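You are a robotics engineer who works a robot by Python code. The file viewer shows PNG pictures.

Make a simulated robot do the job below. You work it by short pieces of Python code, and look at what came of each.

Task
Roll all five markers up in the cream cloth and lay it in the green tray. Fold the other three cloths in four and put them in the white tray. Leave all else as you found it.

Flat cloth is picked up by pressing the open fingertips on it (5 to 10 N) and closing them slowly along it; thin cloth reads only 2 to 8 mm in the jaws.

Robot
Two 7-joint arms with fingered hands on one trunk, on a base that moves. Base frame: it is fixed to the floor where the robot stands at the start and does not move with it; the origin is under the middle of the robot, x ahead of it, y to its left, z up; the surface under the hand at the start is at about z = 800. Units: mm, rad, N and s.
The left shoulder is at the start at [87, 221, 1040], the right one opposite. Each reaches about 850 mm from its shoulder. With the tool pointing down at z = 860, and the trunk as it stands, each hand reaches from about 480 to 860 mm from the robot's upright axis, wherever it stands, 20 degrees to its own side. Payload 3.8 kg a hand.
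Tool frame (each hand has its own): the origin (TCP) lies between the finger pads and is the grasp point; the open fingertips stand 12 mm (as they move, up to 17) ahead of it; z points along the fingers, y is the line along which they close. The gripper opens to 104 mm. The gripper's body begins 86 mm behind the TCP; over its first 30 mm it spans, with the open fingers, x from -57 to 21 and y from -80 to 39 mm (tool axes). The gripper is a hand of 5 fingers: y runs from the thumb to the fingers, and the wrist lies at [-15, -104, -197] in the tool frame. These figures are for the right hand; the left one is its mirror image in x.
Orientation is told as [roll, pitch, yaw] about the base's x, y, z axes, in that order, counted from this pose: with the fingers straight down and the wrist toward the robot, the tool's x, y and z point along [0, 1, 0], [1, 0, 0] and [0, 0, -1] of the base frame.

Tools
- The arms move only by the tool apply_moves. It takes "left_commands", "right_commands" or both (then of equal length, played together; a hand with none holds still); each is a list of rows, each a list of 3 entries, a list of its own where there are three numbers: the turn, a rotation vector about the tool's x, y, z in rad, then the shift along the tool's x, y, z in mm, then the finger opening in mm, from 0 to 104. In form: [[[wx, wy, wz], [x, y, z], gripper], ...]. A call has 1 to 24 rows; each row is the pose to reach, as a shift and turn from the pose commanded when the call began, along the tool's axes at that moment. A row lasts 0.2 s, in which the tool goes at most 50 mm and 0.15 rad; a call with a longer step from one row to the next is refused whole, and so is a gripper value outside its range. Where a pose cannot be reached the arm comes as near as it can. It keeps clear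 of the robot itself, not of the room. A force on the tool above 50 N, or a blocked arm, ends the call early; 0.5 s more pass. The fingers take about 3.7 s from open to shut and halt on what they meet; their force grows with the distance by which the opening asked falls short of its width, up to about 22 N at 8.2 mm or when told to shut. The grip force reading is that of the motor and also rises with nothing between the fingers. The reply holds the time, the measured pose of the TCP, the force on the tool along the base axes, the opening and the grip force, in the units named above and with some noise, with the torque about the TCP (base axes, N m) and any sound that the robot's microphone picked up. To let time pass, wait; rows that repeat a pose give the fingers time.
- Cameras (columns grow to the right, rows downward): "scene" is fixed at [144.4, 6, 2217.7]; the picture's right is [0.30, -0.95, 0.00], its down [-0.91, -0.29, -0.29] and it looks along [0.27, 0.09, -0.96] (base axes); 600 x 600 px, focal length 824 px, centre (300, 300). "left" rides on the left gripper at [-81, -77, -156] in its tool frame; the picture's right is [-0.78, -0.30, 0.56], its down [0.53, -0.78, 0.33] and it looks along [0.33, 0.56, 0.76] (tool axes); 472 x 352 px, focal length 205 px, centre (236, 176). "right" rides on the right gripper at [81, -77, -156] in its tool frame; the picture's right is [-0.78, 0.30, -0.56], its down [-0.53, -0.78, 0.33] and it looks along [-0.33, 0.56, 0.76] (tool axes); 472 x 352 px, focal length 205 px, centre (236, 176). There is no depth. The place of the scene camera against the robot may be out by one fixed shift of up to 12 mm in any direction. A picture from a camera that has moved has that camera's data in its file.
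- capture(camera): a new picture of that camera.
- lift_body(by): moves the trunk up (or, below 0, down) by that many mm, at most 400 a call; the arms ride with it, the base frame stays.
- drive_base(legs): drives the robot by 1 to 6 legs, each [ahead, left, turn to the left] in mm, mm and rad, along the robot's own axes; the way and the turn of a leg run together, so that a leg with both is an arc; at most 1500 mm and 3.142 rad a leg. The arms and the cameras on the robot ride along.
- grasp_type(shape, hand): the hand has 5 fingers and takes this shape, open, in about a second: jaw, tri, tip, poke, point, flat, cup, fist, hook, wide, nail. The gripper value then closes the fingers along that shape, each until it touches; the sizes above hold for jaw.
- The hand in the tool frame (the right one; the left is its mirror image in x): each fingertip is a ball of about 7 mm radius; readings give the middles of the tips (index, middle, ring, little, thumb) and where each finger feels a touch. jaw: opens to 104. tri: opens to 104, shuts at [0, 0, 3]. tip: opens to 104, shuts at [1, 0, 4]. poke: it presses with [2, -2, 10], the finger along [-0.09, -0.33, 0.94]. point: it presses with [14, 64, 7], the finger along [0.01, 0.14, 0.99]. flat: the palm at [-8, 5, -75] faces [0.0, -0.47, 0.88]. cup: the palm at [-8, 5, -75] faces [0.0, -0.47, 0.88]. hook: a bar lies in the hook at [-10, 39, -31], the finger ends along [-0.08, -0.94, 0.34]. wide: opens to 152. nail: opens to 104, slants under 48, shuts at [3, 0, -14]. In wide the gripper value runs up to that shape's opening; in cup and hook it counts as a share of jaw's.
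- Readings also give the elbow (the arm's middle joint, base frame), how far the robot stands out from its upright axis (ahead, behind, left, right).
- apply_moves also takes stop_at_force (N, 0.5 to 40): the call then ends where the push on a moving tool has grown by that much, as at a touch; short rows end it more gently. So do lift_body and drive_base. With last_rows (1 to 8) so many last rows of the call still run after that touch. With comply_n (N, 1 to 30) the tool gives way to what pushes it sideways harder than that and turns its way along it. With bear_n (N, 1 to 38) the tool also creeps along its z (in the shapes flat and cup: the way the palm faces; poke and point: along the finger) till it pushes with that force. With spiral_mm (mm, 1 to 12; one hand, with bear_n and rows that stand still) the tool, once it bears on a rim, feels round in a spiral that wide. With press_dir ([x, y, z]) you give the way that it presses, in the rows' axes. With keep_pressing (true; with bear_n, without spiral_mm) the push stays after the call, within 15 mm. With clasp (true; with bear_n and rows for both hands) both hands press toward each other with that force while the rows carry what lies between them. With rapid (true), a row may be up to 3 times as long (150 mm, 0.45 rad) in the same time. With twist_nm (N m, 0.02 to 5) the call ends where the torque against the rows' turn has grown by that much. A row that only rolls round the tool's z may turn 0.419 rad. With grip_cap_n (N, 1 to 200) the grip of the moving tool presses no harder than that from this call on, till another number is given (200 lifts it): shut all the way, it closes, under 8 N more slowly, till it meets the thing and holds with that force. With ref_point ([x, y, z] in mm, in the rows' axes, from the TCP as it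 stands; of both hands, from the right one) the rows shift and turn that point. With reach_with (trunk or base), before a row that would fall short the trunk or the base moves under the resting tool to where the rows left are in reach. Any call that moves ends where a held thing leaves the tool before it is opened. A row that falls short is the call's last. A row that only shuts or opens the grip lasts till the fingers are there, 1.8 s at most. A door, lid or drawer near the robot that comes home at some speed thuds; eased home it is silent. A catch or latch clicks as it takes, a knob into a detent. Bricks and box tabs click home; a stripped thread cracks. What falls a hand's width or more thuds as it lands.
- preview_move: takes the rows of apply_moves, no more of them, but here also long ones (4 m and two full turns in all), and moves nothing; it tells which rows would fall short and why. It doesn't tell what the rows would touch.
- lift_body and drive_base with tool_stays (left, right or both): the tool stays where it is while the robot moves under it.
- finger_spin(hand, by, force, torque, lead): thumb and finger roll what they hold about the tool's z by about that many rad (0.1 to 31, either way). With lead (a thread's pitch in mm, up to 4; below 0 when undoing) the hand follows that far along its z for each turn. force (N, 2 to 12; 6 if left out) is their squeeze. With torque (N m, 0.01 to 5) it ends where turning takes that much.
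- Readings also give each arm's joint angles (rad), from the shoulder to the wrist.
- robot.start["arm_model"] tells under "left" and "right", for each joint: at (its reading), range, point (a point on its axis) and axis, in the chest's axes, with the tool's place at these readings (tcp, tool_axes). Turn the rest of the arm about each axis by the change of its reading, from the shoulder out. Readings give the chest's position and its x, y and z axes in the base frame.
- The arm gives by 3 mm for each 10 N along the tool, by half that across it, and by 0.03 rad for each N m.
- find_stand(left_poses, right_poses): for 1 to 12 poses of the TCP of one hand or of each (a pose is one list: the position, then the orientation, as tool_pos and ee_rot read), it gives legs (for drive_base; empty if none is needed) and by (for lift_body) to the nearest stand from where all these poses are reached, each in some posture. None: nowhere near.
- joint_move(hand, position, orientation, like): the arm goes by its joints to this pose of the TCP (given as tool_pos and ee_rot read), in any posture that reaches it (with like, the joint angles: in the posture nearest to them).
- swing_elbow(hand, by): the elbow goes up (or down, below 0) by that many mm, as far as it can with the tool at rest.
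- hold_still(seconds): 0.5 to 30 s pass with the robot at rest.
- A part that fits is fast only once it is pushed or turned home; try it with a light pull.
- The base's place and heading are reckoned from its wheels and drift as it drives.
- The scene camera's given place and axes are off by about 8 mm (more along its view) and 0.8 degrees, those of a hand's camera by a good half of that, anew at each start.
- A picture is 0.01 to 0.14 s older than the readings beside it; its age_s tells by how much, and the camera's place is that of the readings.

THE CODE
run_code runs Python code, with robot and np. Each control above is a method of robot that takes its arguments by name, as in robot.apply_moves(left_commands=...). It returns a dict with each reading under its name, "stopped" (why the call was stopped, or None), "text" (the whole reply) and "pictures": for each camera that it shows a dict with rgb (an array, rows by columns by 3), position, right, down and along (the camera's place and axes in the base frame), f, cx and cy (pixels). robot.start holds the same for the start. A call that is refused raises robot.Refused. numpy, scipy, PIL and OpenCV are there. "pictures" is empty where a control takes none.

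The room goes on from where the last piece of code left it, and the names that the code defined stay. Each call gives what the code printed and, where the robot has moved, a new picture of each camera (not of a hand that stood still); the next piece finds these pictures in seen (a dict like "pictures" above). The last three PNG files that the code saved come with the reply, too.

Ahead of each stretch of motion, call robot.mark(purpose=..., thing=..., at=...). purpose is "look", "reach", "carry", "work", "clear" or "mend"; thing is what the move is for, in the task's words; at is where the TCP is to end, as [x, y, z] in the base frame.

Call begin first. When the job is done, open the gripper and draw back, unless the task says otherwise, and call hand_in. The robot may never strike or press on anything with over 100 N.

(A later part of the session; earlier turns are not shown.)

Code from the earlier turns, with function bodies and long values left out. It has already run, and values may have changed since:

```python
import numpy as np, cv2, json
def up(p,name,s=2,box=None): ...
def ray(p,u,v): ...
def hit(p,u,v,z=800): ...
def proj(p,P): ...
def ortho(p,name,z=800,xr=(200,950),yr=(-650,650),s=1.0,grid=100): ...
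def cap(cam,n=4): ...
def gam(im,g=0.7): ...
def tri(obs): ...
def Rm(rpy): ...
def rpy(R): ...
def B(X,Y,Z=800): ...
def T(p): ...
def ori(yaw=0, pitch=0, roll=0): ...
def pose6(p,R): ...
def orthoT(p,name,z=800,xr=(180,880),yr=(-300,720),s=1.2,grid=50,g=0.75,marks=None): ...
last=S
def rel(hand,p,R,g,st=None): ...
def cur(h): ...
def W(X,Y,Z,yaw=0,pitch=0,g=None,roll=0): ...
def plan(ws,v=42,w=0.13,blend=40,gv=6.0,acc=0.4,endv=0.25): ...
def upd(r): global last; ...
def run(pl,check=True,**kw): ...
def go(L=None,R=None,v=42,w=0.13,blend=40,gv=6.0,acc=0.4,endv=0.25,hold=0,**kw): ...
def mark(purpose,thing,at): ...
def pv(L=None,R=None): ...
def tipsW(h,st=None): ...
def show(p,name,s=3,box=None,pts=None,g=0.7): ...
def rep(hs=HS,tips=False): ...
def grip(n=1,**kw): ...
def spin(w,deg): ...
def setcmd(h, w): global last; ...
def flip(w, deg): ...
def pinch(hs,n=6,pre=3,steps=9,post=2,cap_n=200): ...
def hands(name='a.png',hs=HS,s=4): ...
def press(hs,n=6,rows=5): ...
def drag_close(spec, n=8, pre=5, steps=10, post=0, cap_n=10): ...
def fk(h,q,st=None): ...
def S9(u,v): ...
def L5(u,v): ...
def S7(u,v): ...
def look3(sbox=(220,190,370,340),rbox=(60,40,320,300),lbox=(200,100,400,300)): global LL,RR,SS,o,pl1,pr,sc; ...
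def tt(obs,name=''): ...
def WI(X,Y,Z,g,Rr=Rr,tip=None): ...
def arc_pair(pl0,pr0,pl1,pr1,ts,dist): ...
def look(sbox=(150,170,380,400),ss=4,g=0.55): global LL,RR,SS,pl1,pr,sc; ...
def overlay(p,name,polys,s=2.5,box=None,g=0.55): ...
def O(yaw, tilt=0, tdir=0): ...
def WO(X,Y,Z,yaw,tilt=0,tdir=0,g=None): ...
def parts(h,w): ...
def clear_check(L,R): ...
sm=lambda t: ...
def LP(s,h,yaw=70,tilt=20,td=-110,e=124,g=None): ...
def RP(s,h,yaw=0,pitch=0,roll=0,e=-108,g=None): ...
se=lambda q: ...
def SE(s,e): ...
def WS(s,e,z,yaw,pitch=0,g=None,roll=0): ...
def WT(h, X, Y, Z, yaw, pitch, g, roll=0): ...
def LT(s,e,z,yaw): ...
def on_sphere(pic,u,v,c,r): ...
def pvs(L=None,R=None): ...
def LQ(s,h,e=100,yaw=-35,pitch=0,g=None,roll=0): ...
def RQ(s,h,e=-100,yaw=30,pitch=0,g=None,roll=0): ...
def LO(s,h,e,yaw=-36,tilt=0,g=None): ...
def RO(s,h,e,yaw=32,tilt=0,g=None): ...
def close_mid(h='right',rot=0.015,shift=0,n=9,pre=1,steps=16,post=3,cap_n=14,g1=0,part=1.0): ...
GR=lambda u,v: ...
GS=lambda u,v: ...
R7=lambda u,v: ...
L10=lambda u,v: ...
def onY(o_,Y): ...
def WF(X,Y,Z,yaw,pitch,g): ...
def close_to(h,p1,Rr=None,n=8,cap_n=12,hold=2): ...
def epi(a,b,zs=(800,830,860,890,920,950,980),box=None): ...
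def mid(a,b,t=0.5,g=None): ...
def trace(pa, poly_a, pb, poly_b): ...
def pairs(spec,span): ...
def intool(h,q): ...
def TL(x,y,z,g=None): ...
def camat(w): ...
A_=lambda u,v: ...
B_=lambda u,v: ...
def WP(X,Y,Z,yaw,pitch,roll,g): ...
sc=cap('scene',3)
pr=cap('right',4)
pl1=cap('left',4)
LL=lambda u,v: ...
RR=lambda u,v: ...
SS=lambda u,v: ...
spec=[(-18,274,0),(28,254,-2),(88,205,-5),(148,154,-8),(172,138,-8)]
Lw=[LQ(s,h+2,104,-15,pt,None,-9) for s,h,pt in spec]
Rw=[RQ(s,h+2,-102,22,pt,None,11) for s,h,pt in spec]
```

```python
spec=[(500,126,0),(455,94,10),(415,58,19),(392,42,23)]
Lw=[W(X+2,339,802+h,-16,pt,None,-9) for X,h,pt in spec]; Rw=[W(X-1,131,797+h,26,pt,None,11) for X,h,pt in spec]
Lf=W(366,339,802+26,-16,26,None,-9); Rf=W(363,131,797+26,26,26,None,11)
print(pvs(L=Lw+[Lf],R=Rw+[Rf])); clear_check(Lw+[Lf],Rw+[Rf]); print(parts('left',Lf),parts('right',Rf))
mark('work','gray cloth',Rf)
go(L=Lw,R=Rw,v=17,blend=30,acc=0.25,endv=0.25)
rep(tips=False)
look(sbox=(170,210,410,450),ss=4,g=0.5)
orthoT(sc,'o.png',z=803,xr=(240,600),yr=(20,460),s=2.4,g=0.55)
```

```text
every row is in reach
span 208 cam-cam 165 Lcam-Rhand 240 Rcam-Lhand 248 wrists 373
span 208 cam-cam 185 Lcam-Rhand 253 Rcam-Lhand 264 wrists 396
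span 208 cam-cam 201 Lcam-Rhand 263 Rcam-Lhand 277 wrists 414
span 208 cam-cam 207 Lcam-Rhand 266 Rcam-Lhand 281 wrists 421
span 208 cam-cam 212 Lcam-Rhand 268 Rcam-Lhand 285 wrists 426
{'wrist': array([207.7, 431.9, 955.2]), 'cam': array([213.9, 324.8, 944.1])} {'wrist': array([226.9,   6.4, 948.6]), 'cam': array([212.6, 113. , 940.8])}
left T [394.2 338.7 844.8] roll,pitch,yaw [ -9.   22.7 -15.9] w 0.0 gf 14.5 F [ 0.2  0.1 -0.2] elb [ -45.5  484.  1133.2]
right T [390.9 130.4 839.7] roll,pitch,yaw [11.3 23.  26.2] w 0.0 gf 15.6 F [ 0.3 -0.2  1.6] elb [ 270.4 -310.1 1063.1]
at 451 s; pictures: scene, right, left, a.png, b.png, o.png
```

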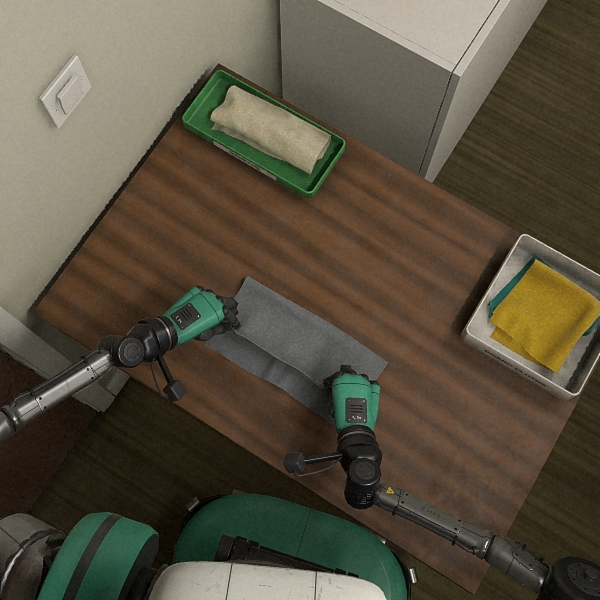

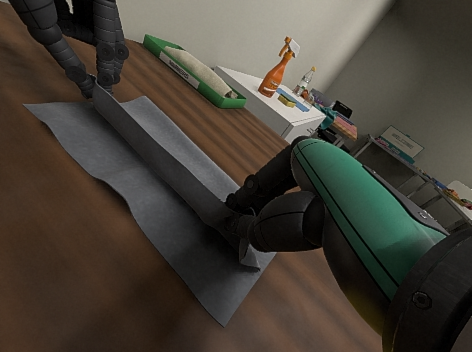

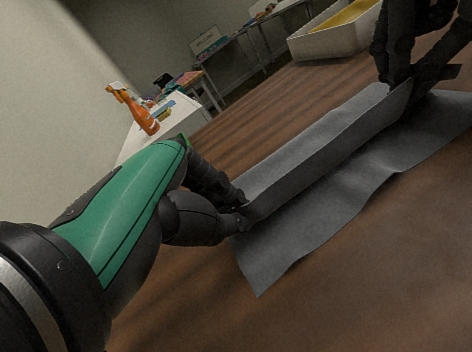

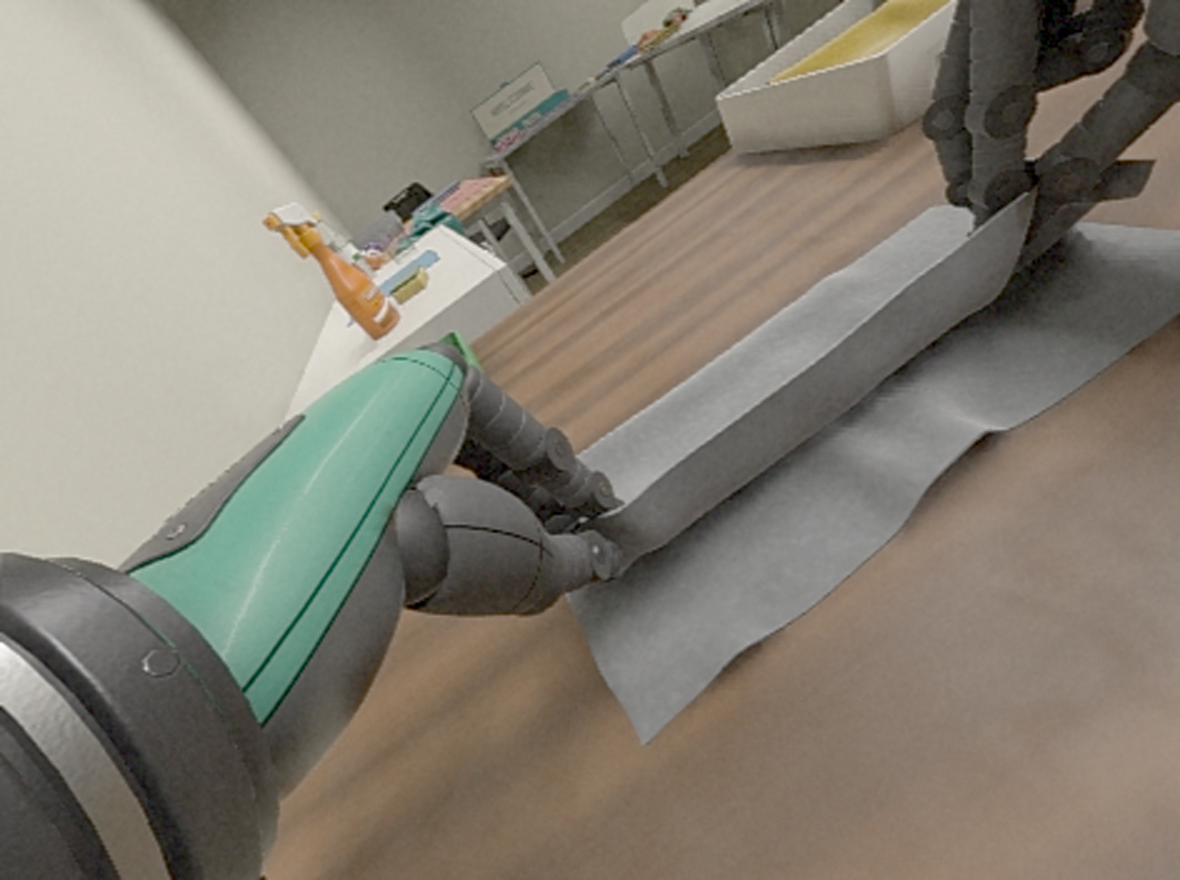

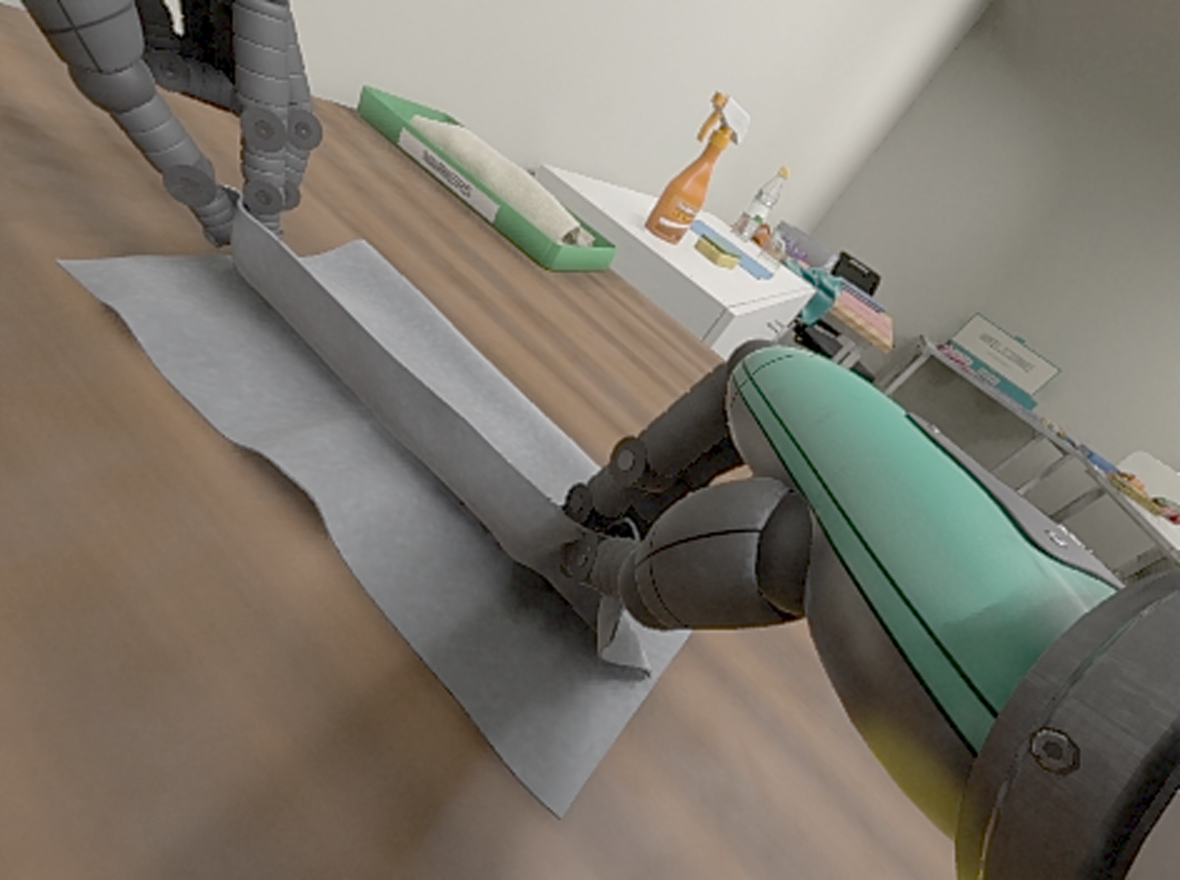

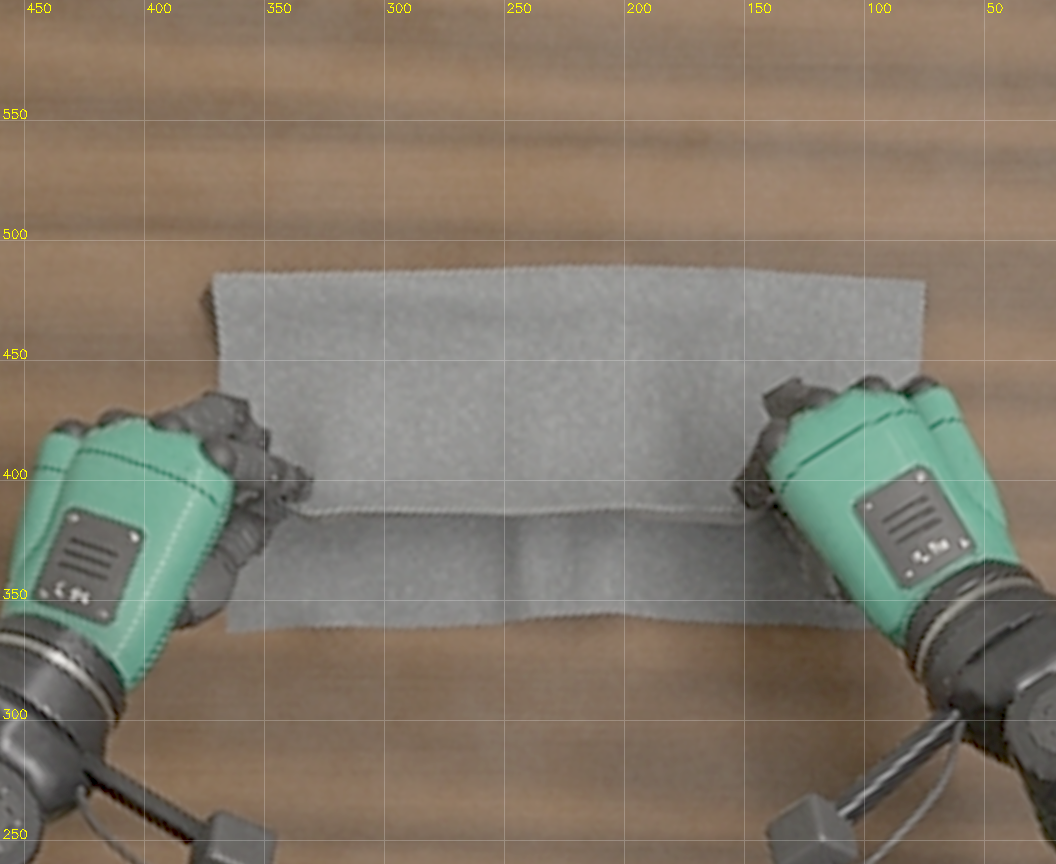

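```python
pr=cap('right',6); pl1=cap('left',6)
show(pl1,'a.png',10,(372,35,472,125),None,g=0.4)
show(pr,'b.png',11,(200,195,290,290),None,g=0.45)
LL=lambda u,v:(pl1,372+u/10,35+v/10); RR=lambda u,v:(pr,200+u/11,195+v/11)
```

```text
at 451 s; pictures: a.png, b.png
```

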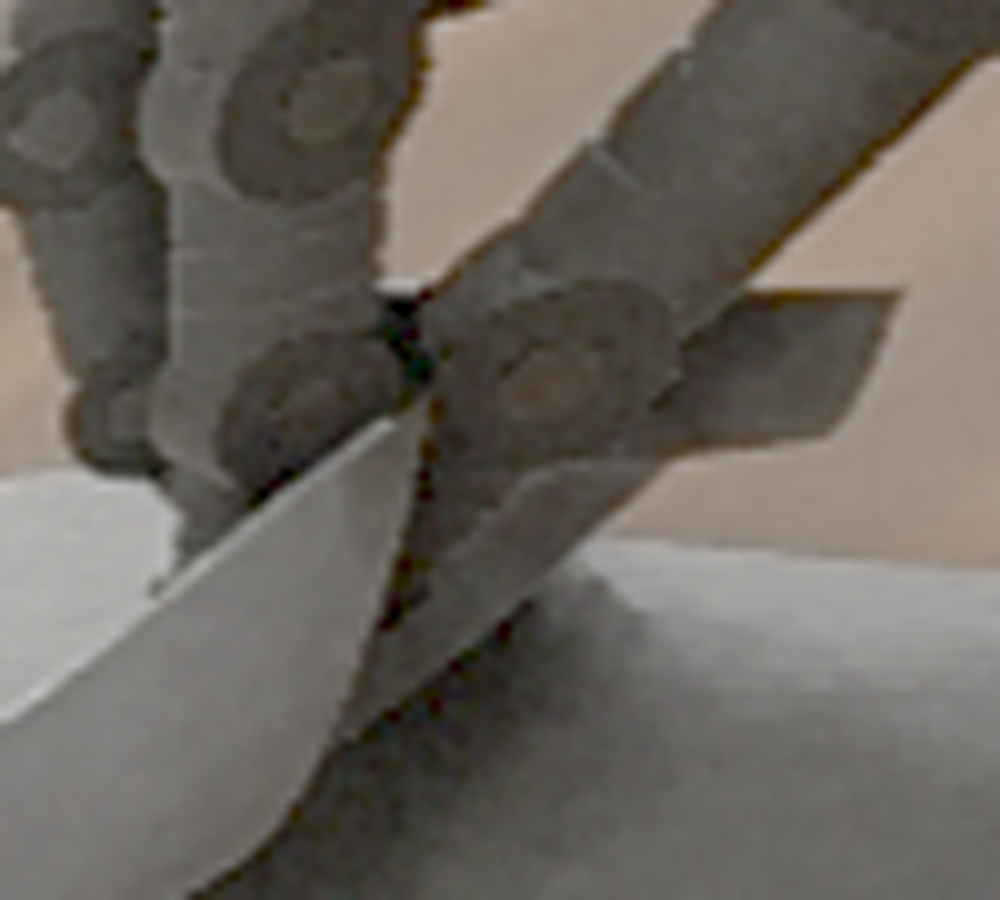

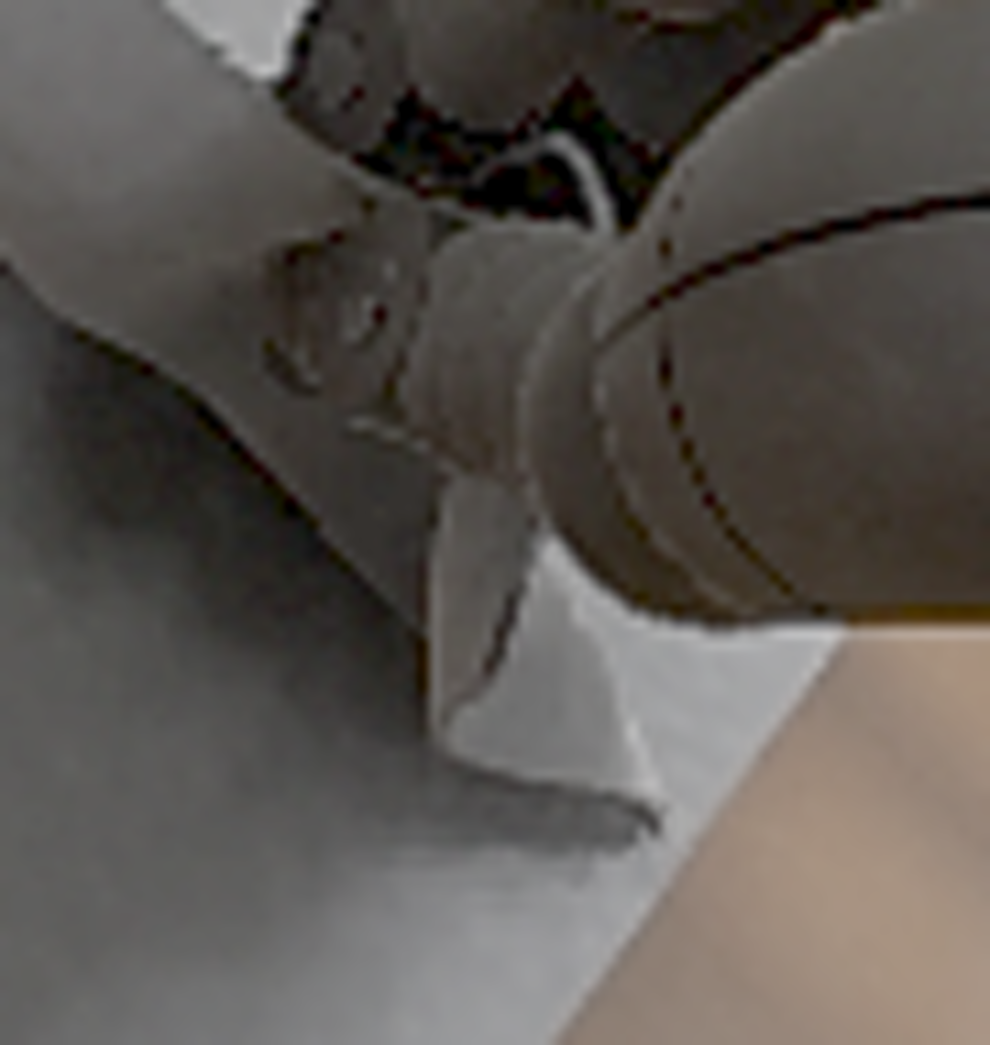

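```python
Lf=W(366,339,802+24,-16,26,None,-9); Rf=W(363,131,797+24,26,26,None,11)
mark('work','gray cloth',Rf)
go(L=[W(378,339,802+31,-16,25,None,-9),Lf],R=[W(375,131,797+31,26,25,None,11),Rf],v=10,blend=15,acc=0.4,endv=0.25)
rep()
Lw=[W(366,339,826,-16,26,16,-9),W(354,348,834,-16,26,24,-9),W(338,368,862,-17,22,28,-8),W(335,400,915,-18,14,30,-6)]
Rw=[W(363,131,821,26,26,16,11),W(352,121,829,26,26,24,11),W(338,100,857,28,22,28,10),W(345,85,915,36,14,34,7)]
print(pvs(L=Lw,R=Rw))
mark('clear','gray cloth',Rw[-1])
go(L=Lw,R=Rw,v=16,blend=14,acc=0.6,endv=0.3,gv=5)
rep()
look(sbox=(170,210,410,450),ss=4,g=0.5)
orthoT(sc,'o.png',z=803,xr=(280,560),yr=(20,440),s=2.6,g=0.55)
```

```text
left T [366.5 339.8 825.3] roll,pitch,yaw [ -9.1  26.1 -15.8] w 0.0 gf 15.2 F [ 0.1 -0.2  0. ] elb [ -87.7  458.6 1098. ]
right T [362.1 131.  821. ] roll,pitch,yaw [10.8 26.  26. ] w 0.0 gf 15.9 F [ 0.3 -0.4  1.5] elb [ 255.9 -305.6 1048.1]
every row is in reach
left T [335.  398.9 915.4] roll,pitch,yaw [ -6.  14. -18.] w 30.0 gf 0.0 F [-0.1 -0.1 -0.2] elb [ -82.   508.8 1239. ]
right T [345.1  85.  915.4] roll,pitch,yaw [ 6.8 13.7 35.9] w 33.0 gf 0.0 F [ 0.3 -0.   0.8] elb [ 286.6 -357.7 1117.9]
at 457 s; pictures: scene, right, left, a.png, b.png, o.png
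```

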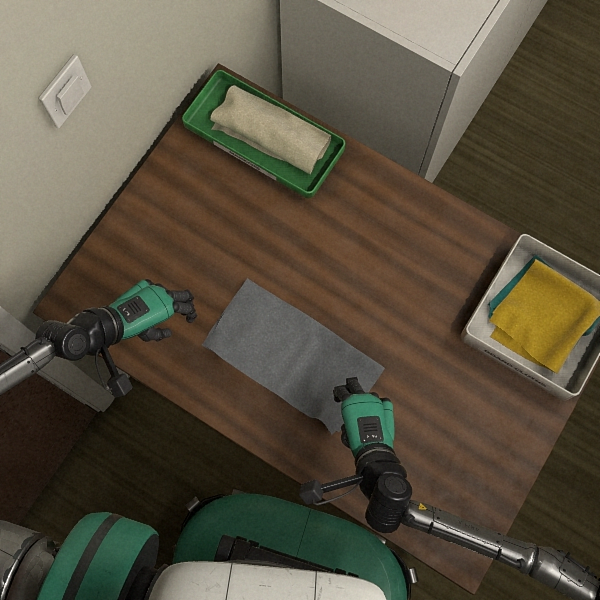

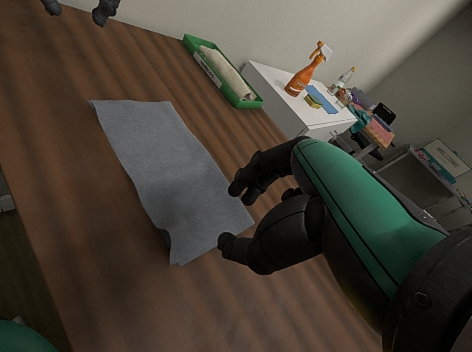

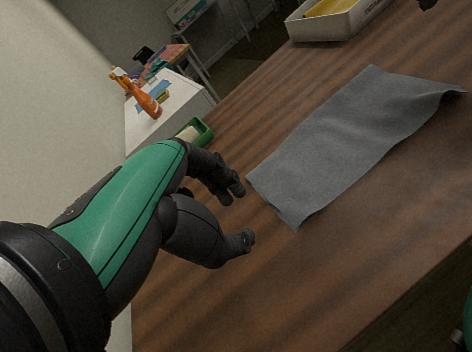

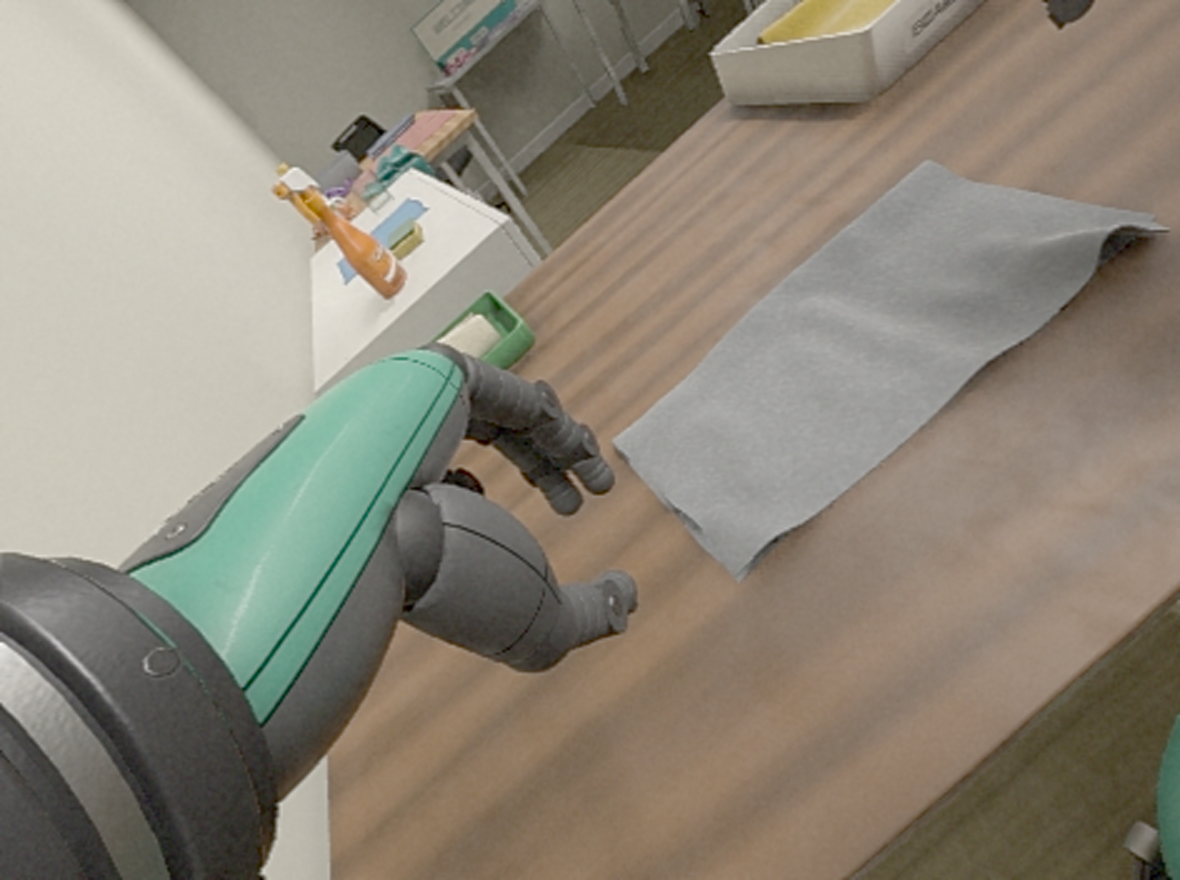

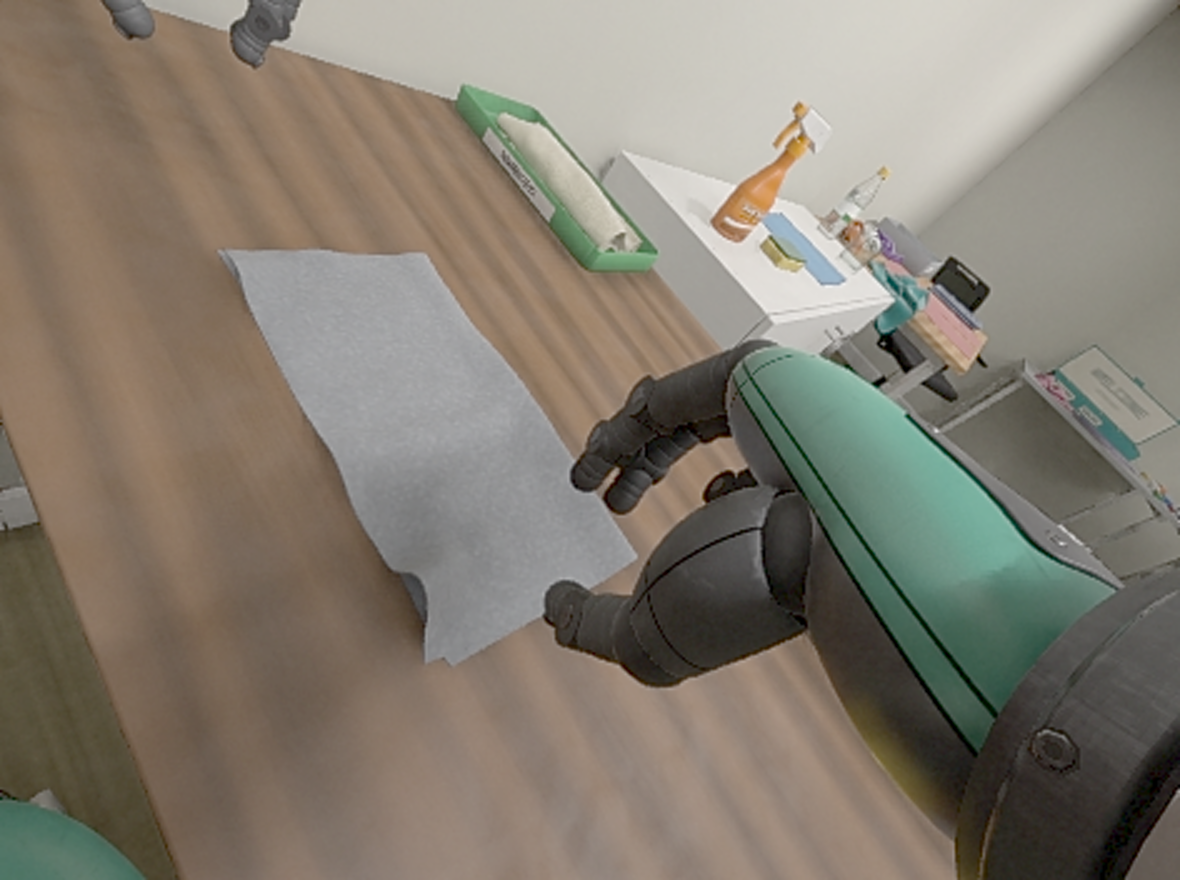

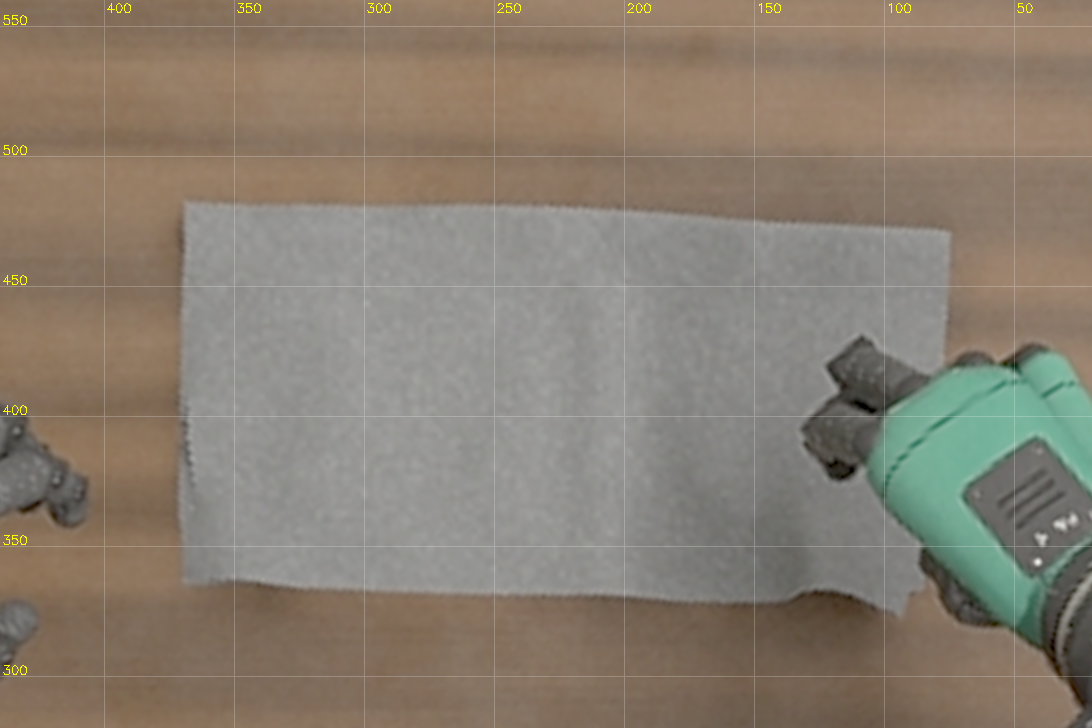

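```python
Rw=[W(392,190,895,76,4,58,2),W(403.5,220,850,88,0.5,62),W(403.5,220,819,88,0.5,62)]
print(pvs(R=Rw))
mark('reach','gray cloth',Rw[-1])
go(R=Rw,v=32,w=0.13,blend=25,acc=0.4,endv=0.2)
rep(['right'],True)
r=grip(5,right=62,bear_n=9); rep(['right'],True)
print([l for l in last['text'].split('\n') if 'touch' in l])
look(sbox=(170,210,410,450),ss=4,g=0.5)
orthoT(sc,'o.png',z=803,xr=(280,560),yr=(20,440),s=2.6,g=0.55)
```

```text
every row is in reach
right T [403.7 221.  819. ] roll,pitch,yaw [ 0.   0.8 88.2] w 61.2 gf 0.1 F [ 0.3 -0.   0.8] elb [ 348.8 -178.5 1152.9]
  tips [[8.4, 36.6, 4.0], [-8.1, 38.0, 3.7], [-25.5, -6.7, -54.8], [-36.4, -7.8, -62.5], [0.6, -39.1, 2.9]] []
right T [403.9 222.2 809.2] roll,pitch,yaw [-0.1  0.5 88.2] w 61.5 gf 0.1 F [ 0.  -0.5 10. ] elb [ 345.3 -173.  1147.1]
  tips [[8.4, 36.6, 4.0], [-8.4, 37.1, 4.3], [-25.5, -6.7, -54.8], [-36.4, -7.8, -62.5], [0.0, -40.1, 3.0]] []
[]
at 461 s; pictures: scene, right, a.png, b.png, o.png
```

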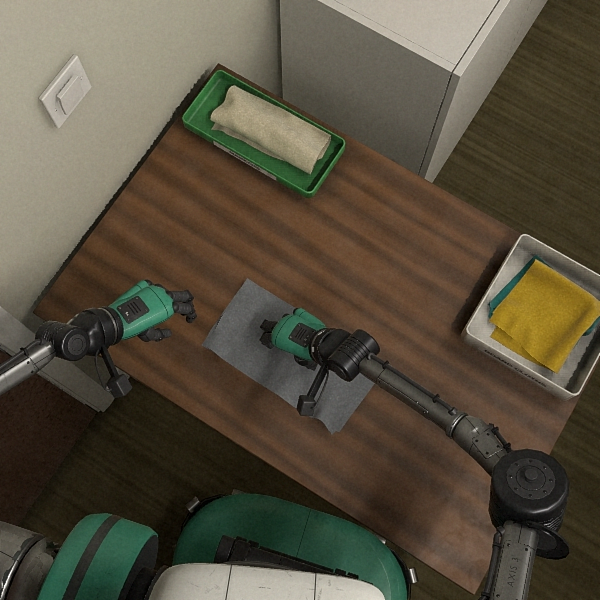

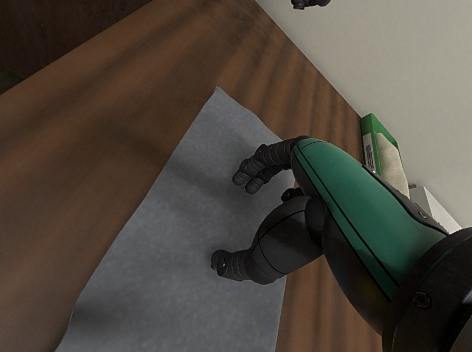

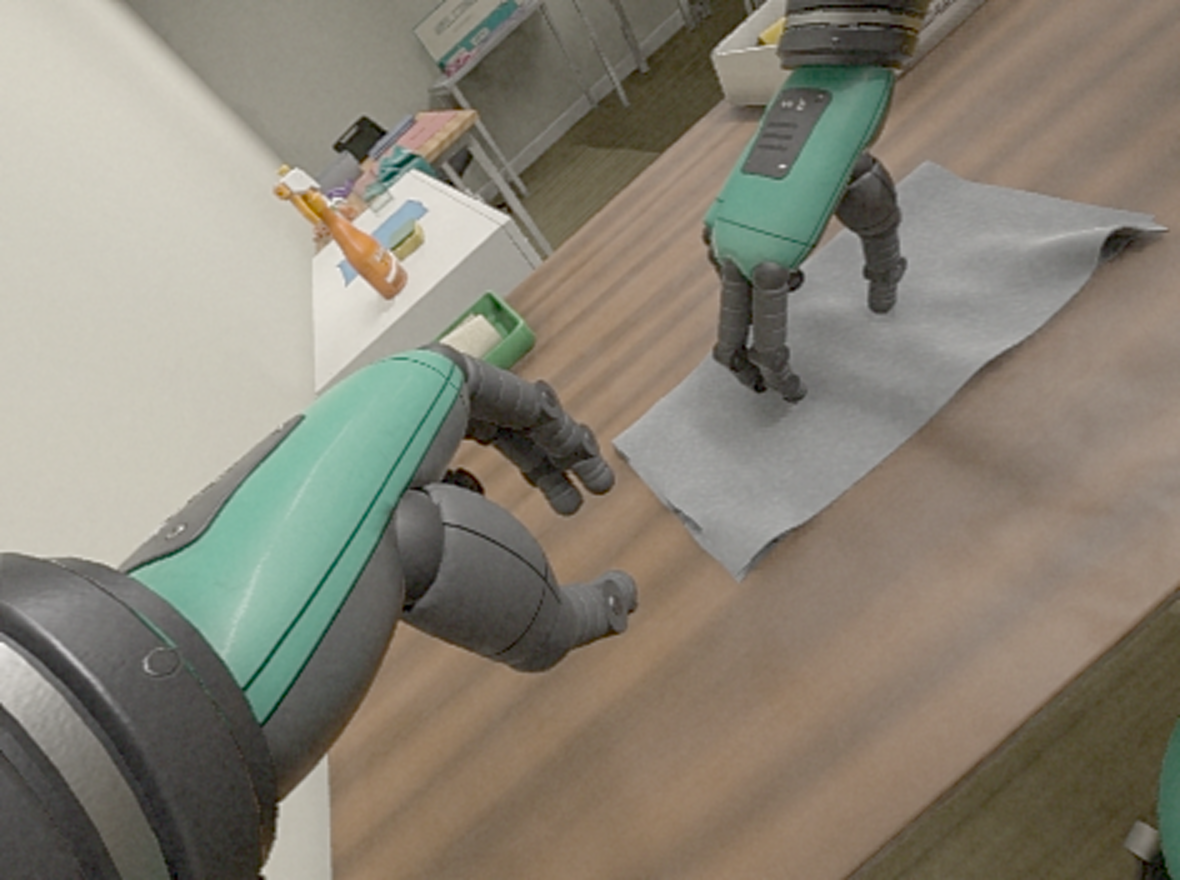

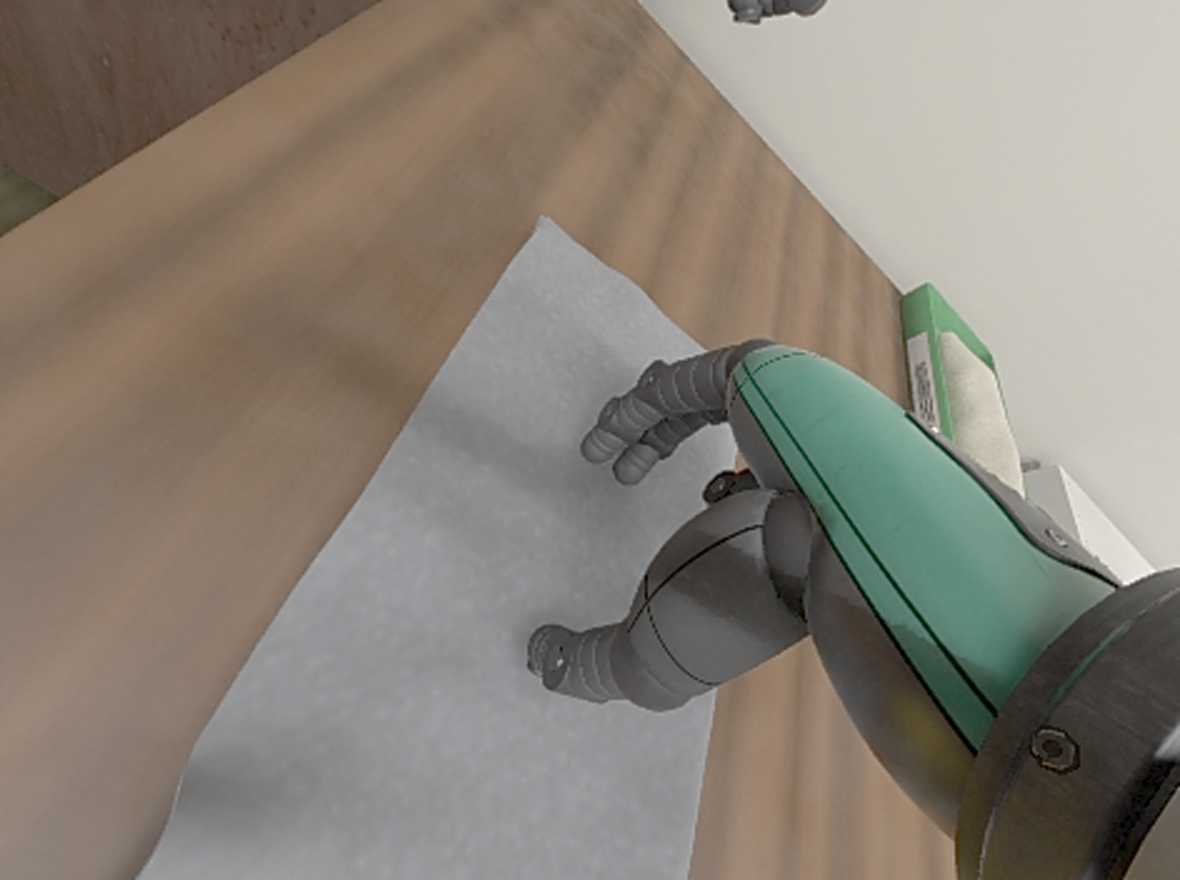

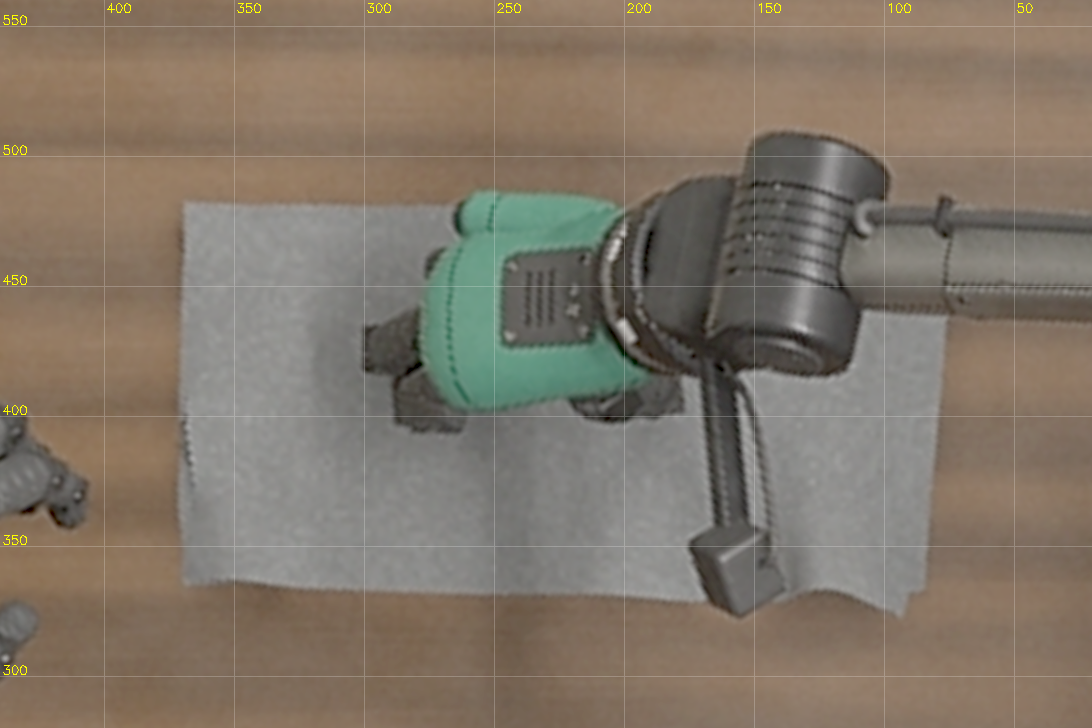

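```python
mark('work','gray cloth',cur('right')[0])
close_mid()
rep(['right'],True)
look(sbox=(170,210,410,450),ss=4,g=0.5)
orthoT(sc,'o.png',z=803,xr=(280,560),yr=(20,440),s=2.6,g=0.55)
```

```text
right T [403.3 223.4 807.9] roll,pitch,yaw [-0.1  0.4 88.2] w 15.0 gf 14.0 F [0.2 1.9 9.1] elb [ 345.3 -172.1 1146.1]
  tips [[8.4, 13.8, 2.6], [-9.2, 11.1, 2.0], [-26.1, -4.7, -66.2], [-36.3, -5.2, -71.2], [0.9, -5.5, 0.1]] []
at 466 s; pictures: scene, right, a.png, b.png, o.png
```

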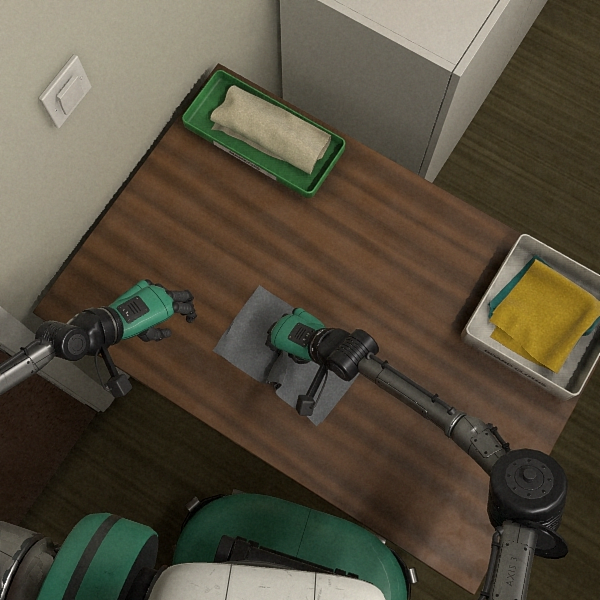

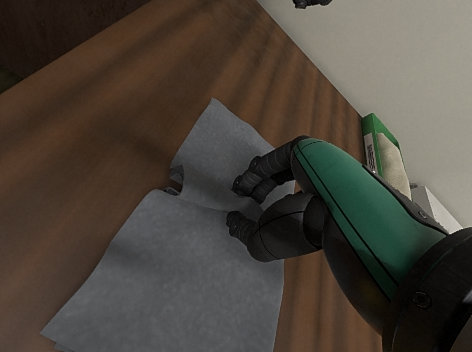

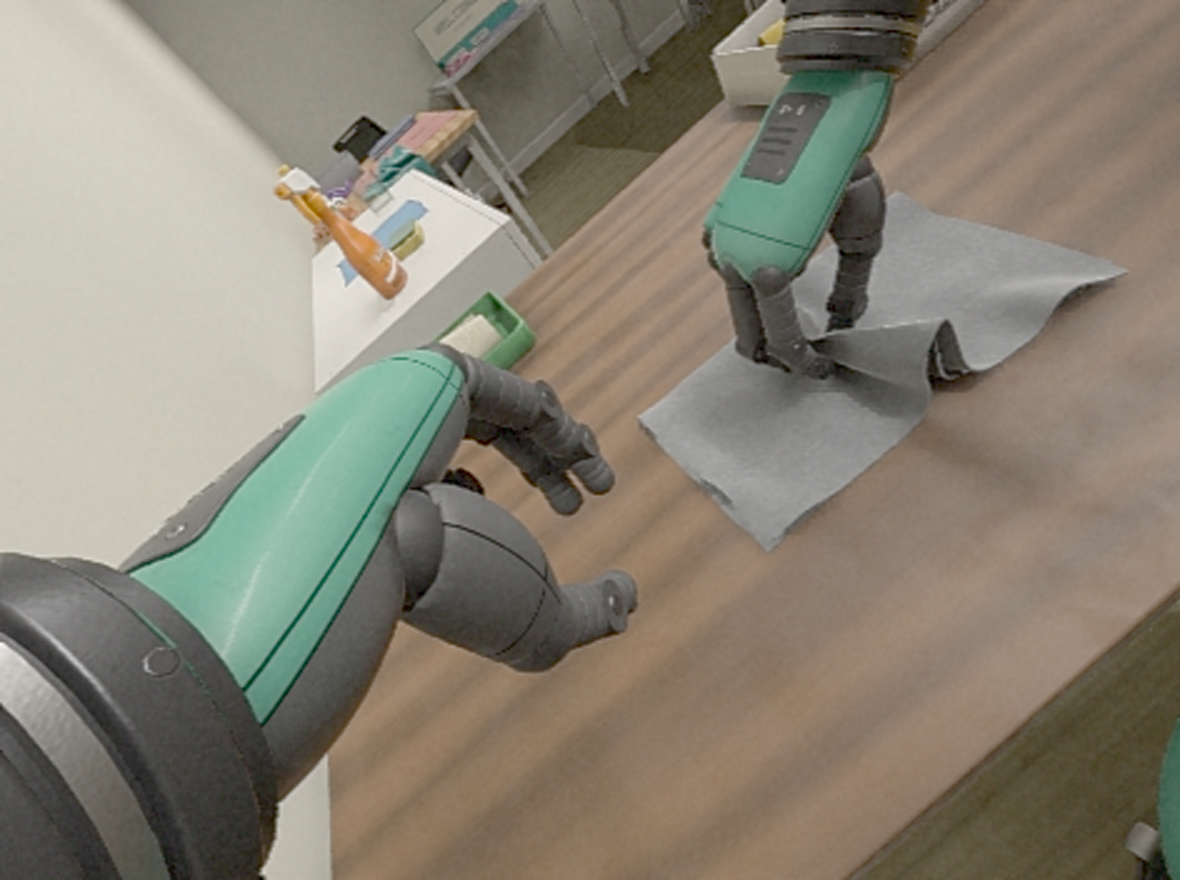

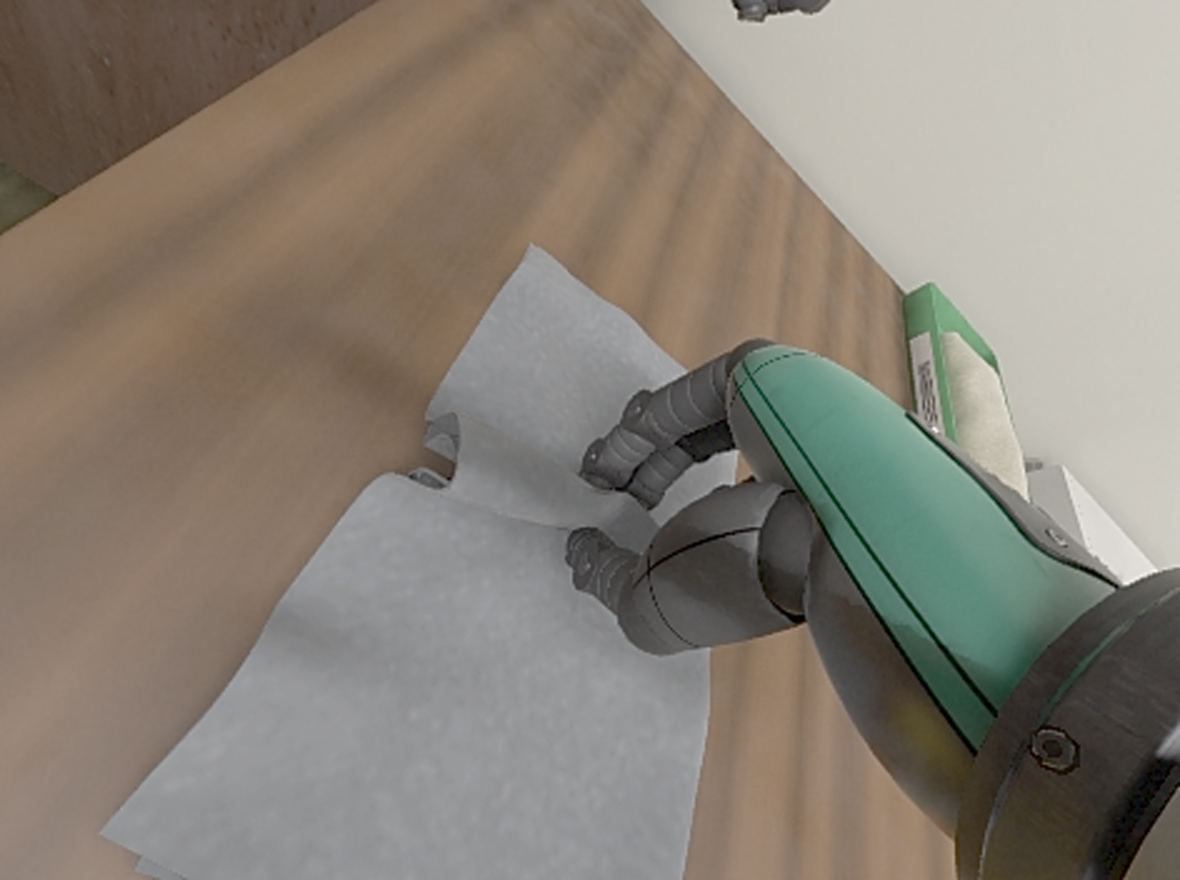

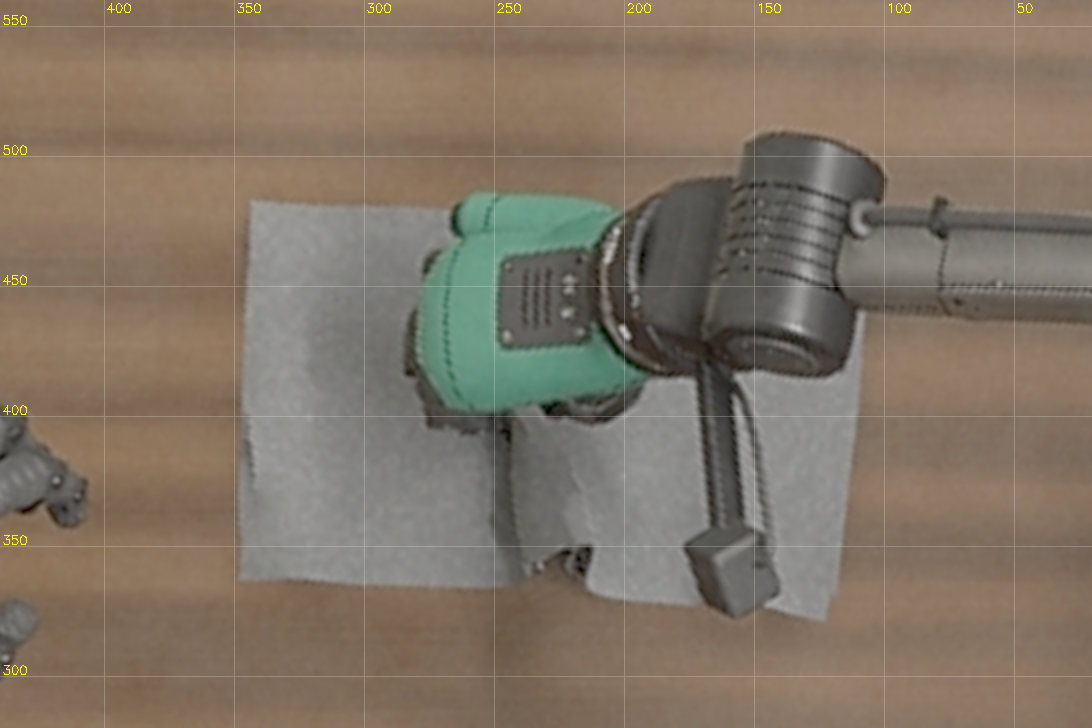

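```python
Rw=[W(403.5,223,870,88,0.5),W(408,224,955,87,0.5),W(480,240,985,84,0.5)]
print(pvs(R=Rw))
mark('carry','gray cloth',Rw[-1])
go(R=Rw,v=20,blend=35,acc=0.25,endv=0.2)
rep(['right'],True)
look(sbox=(200,190,420,410),ss=4.5,g=0.5)
```

```text
every row is in reach
right T [481.1 239.1 980.3] roll,pitch,yaw [ 0.  -0.  84.2] w 12.0 gf 14.8 F [ 0.   0.  -0.3] elb [ 366.2 -169.7 1224. ]
  tips [[7.4, 12.4, 1.6], [-8.4, 10.2, 3.1], [-26.1, -4.7, -66.2], [-36.3, -5.2, -71.2], [0.9, -5.5, 0.1]] []
at 471 s; pictures: scene, right, a.png, b.png, o.png
```

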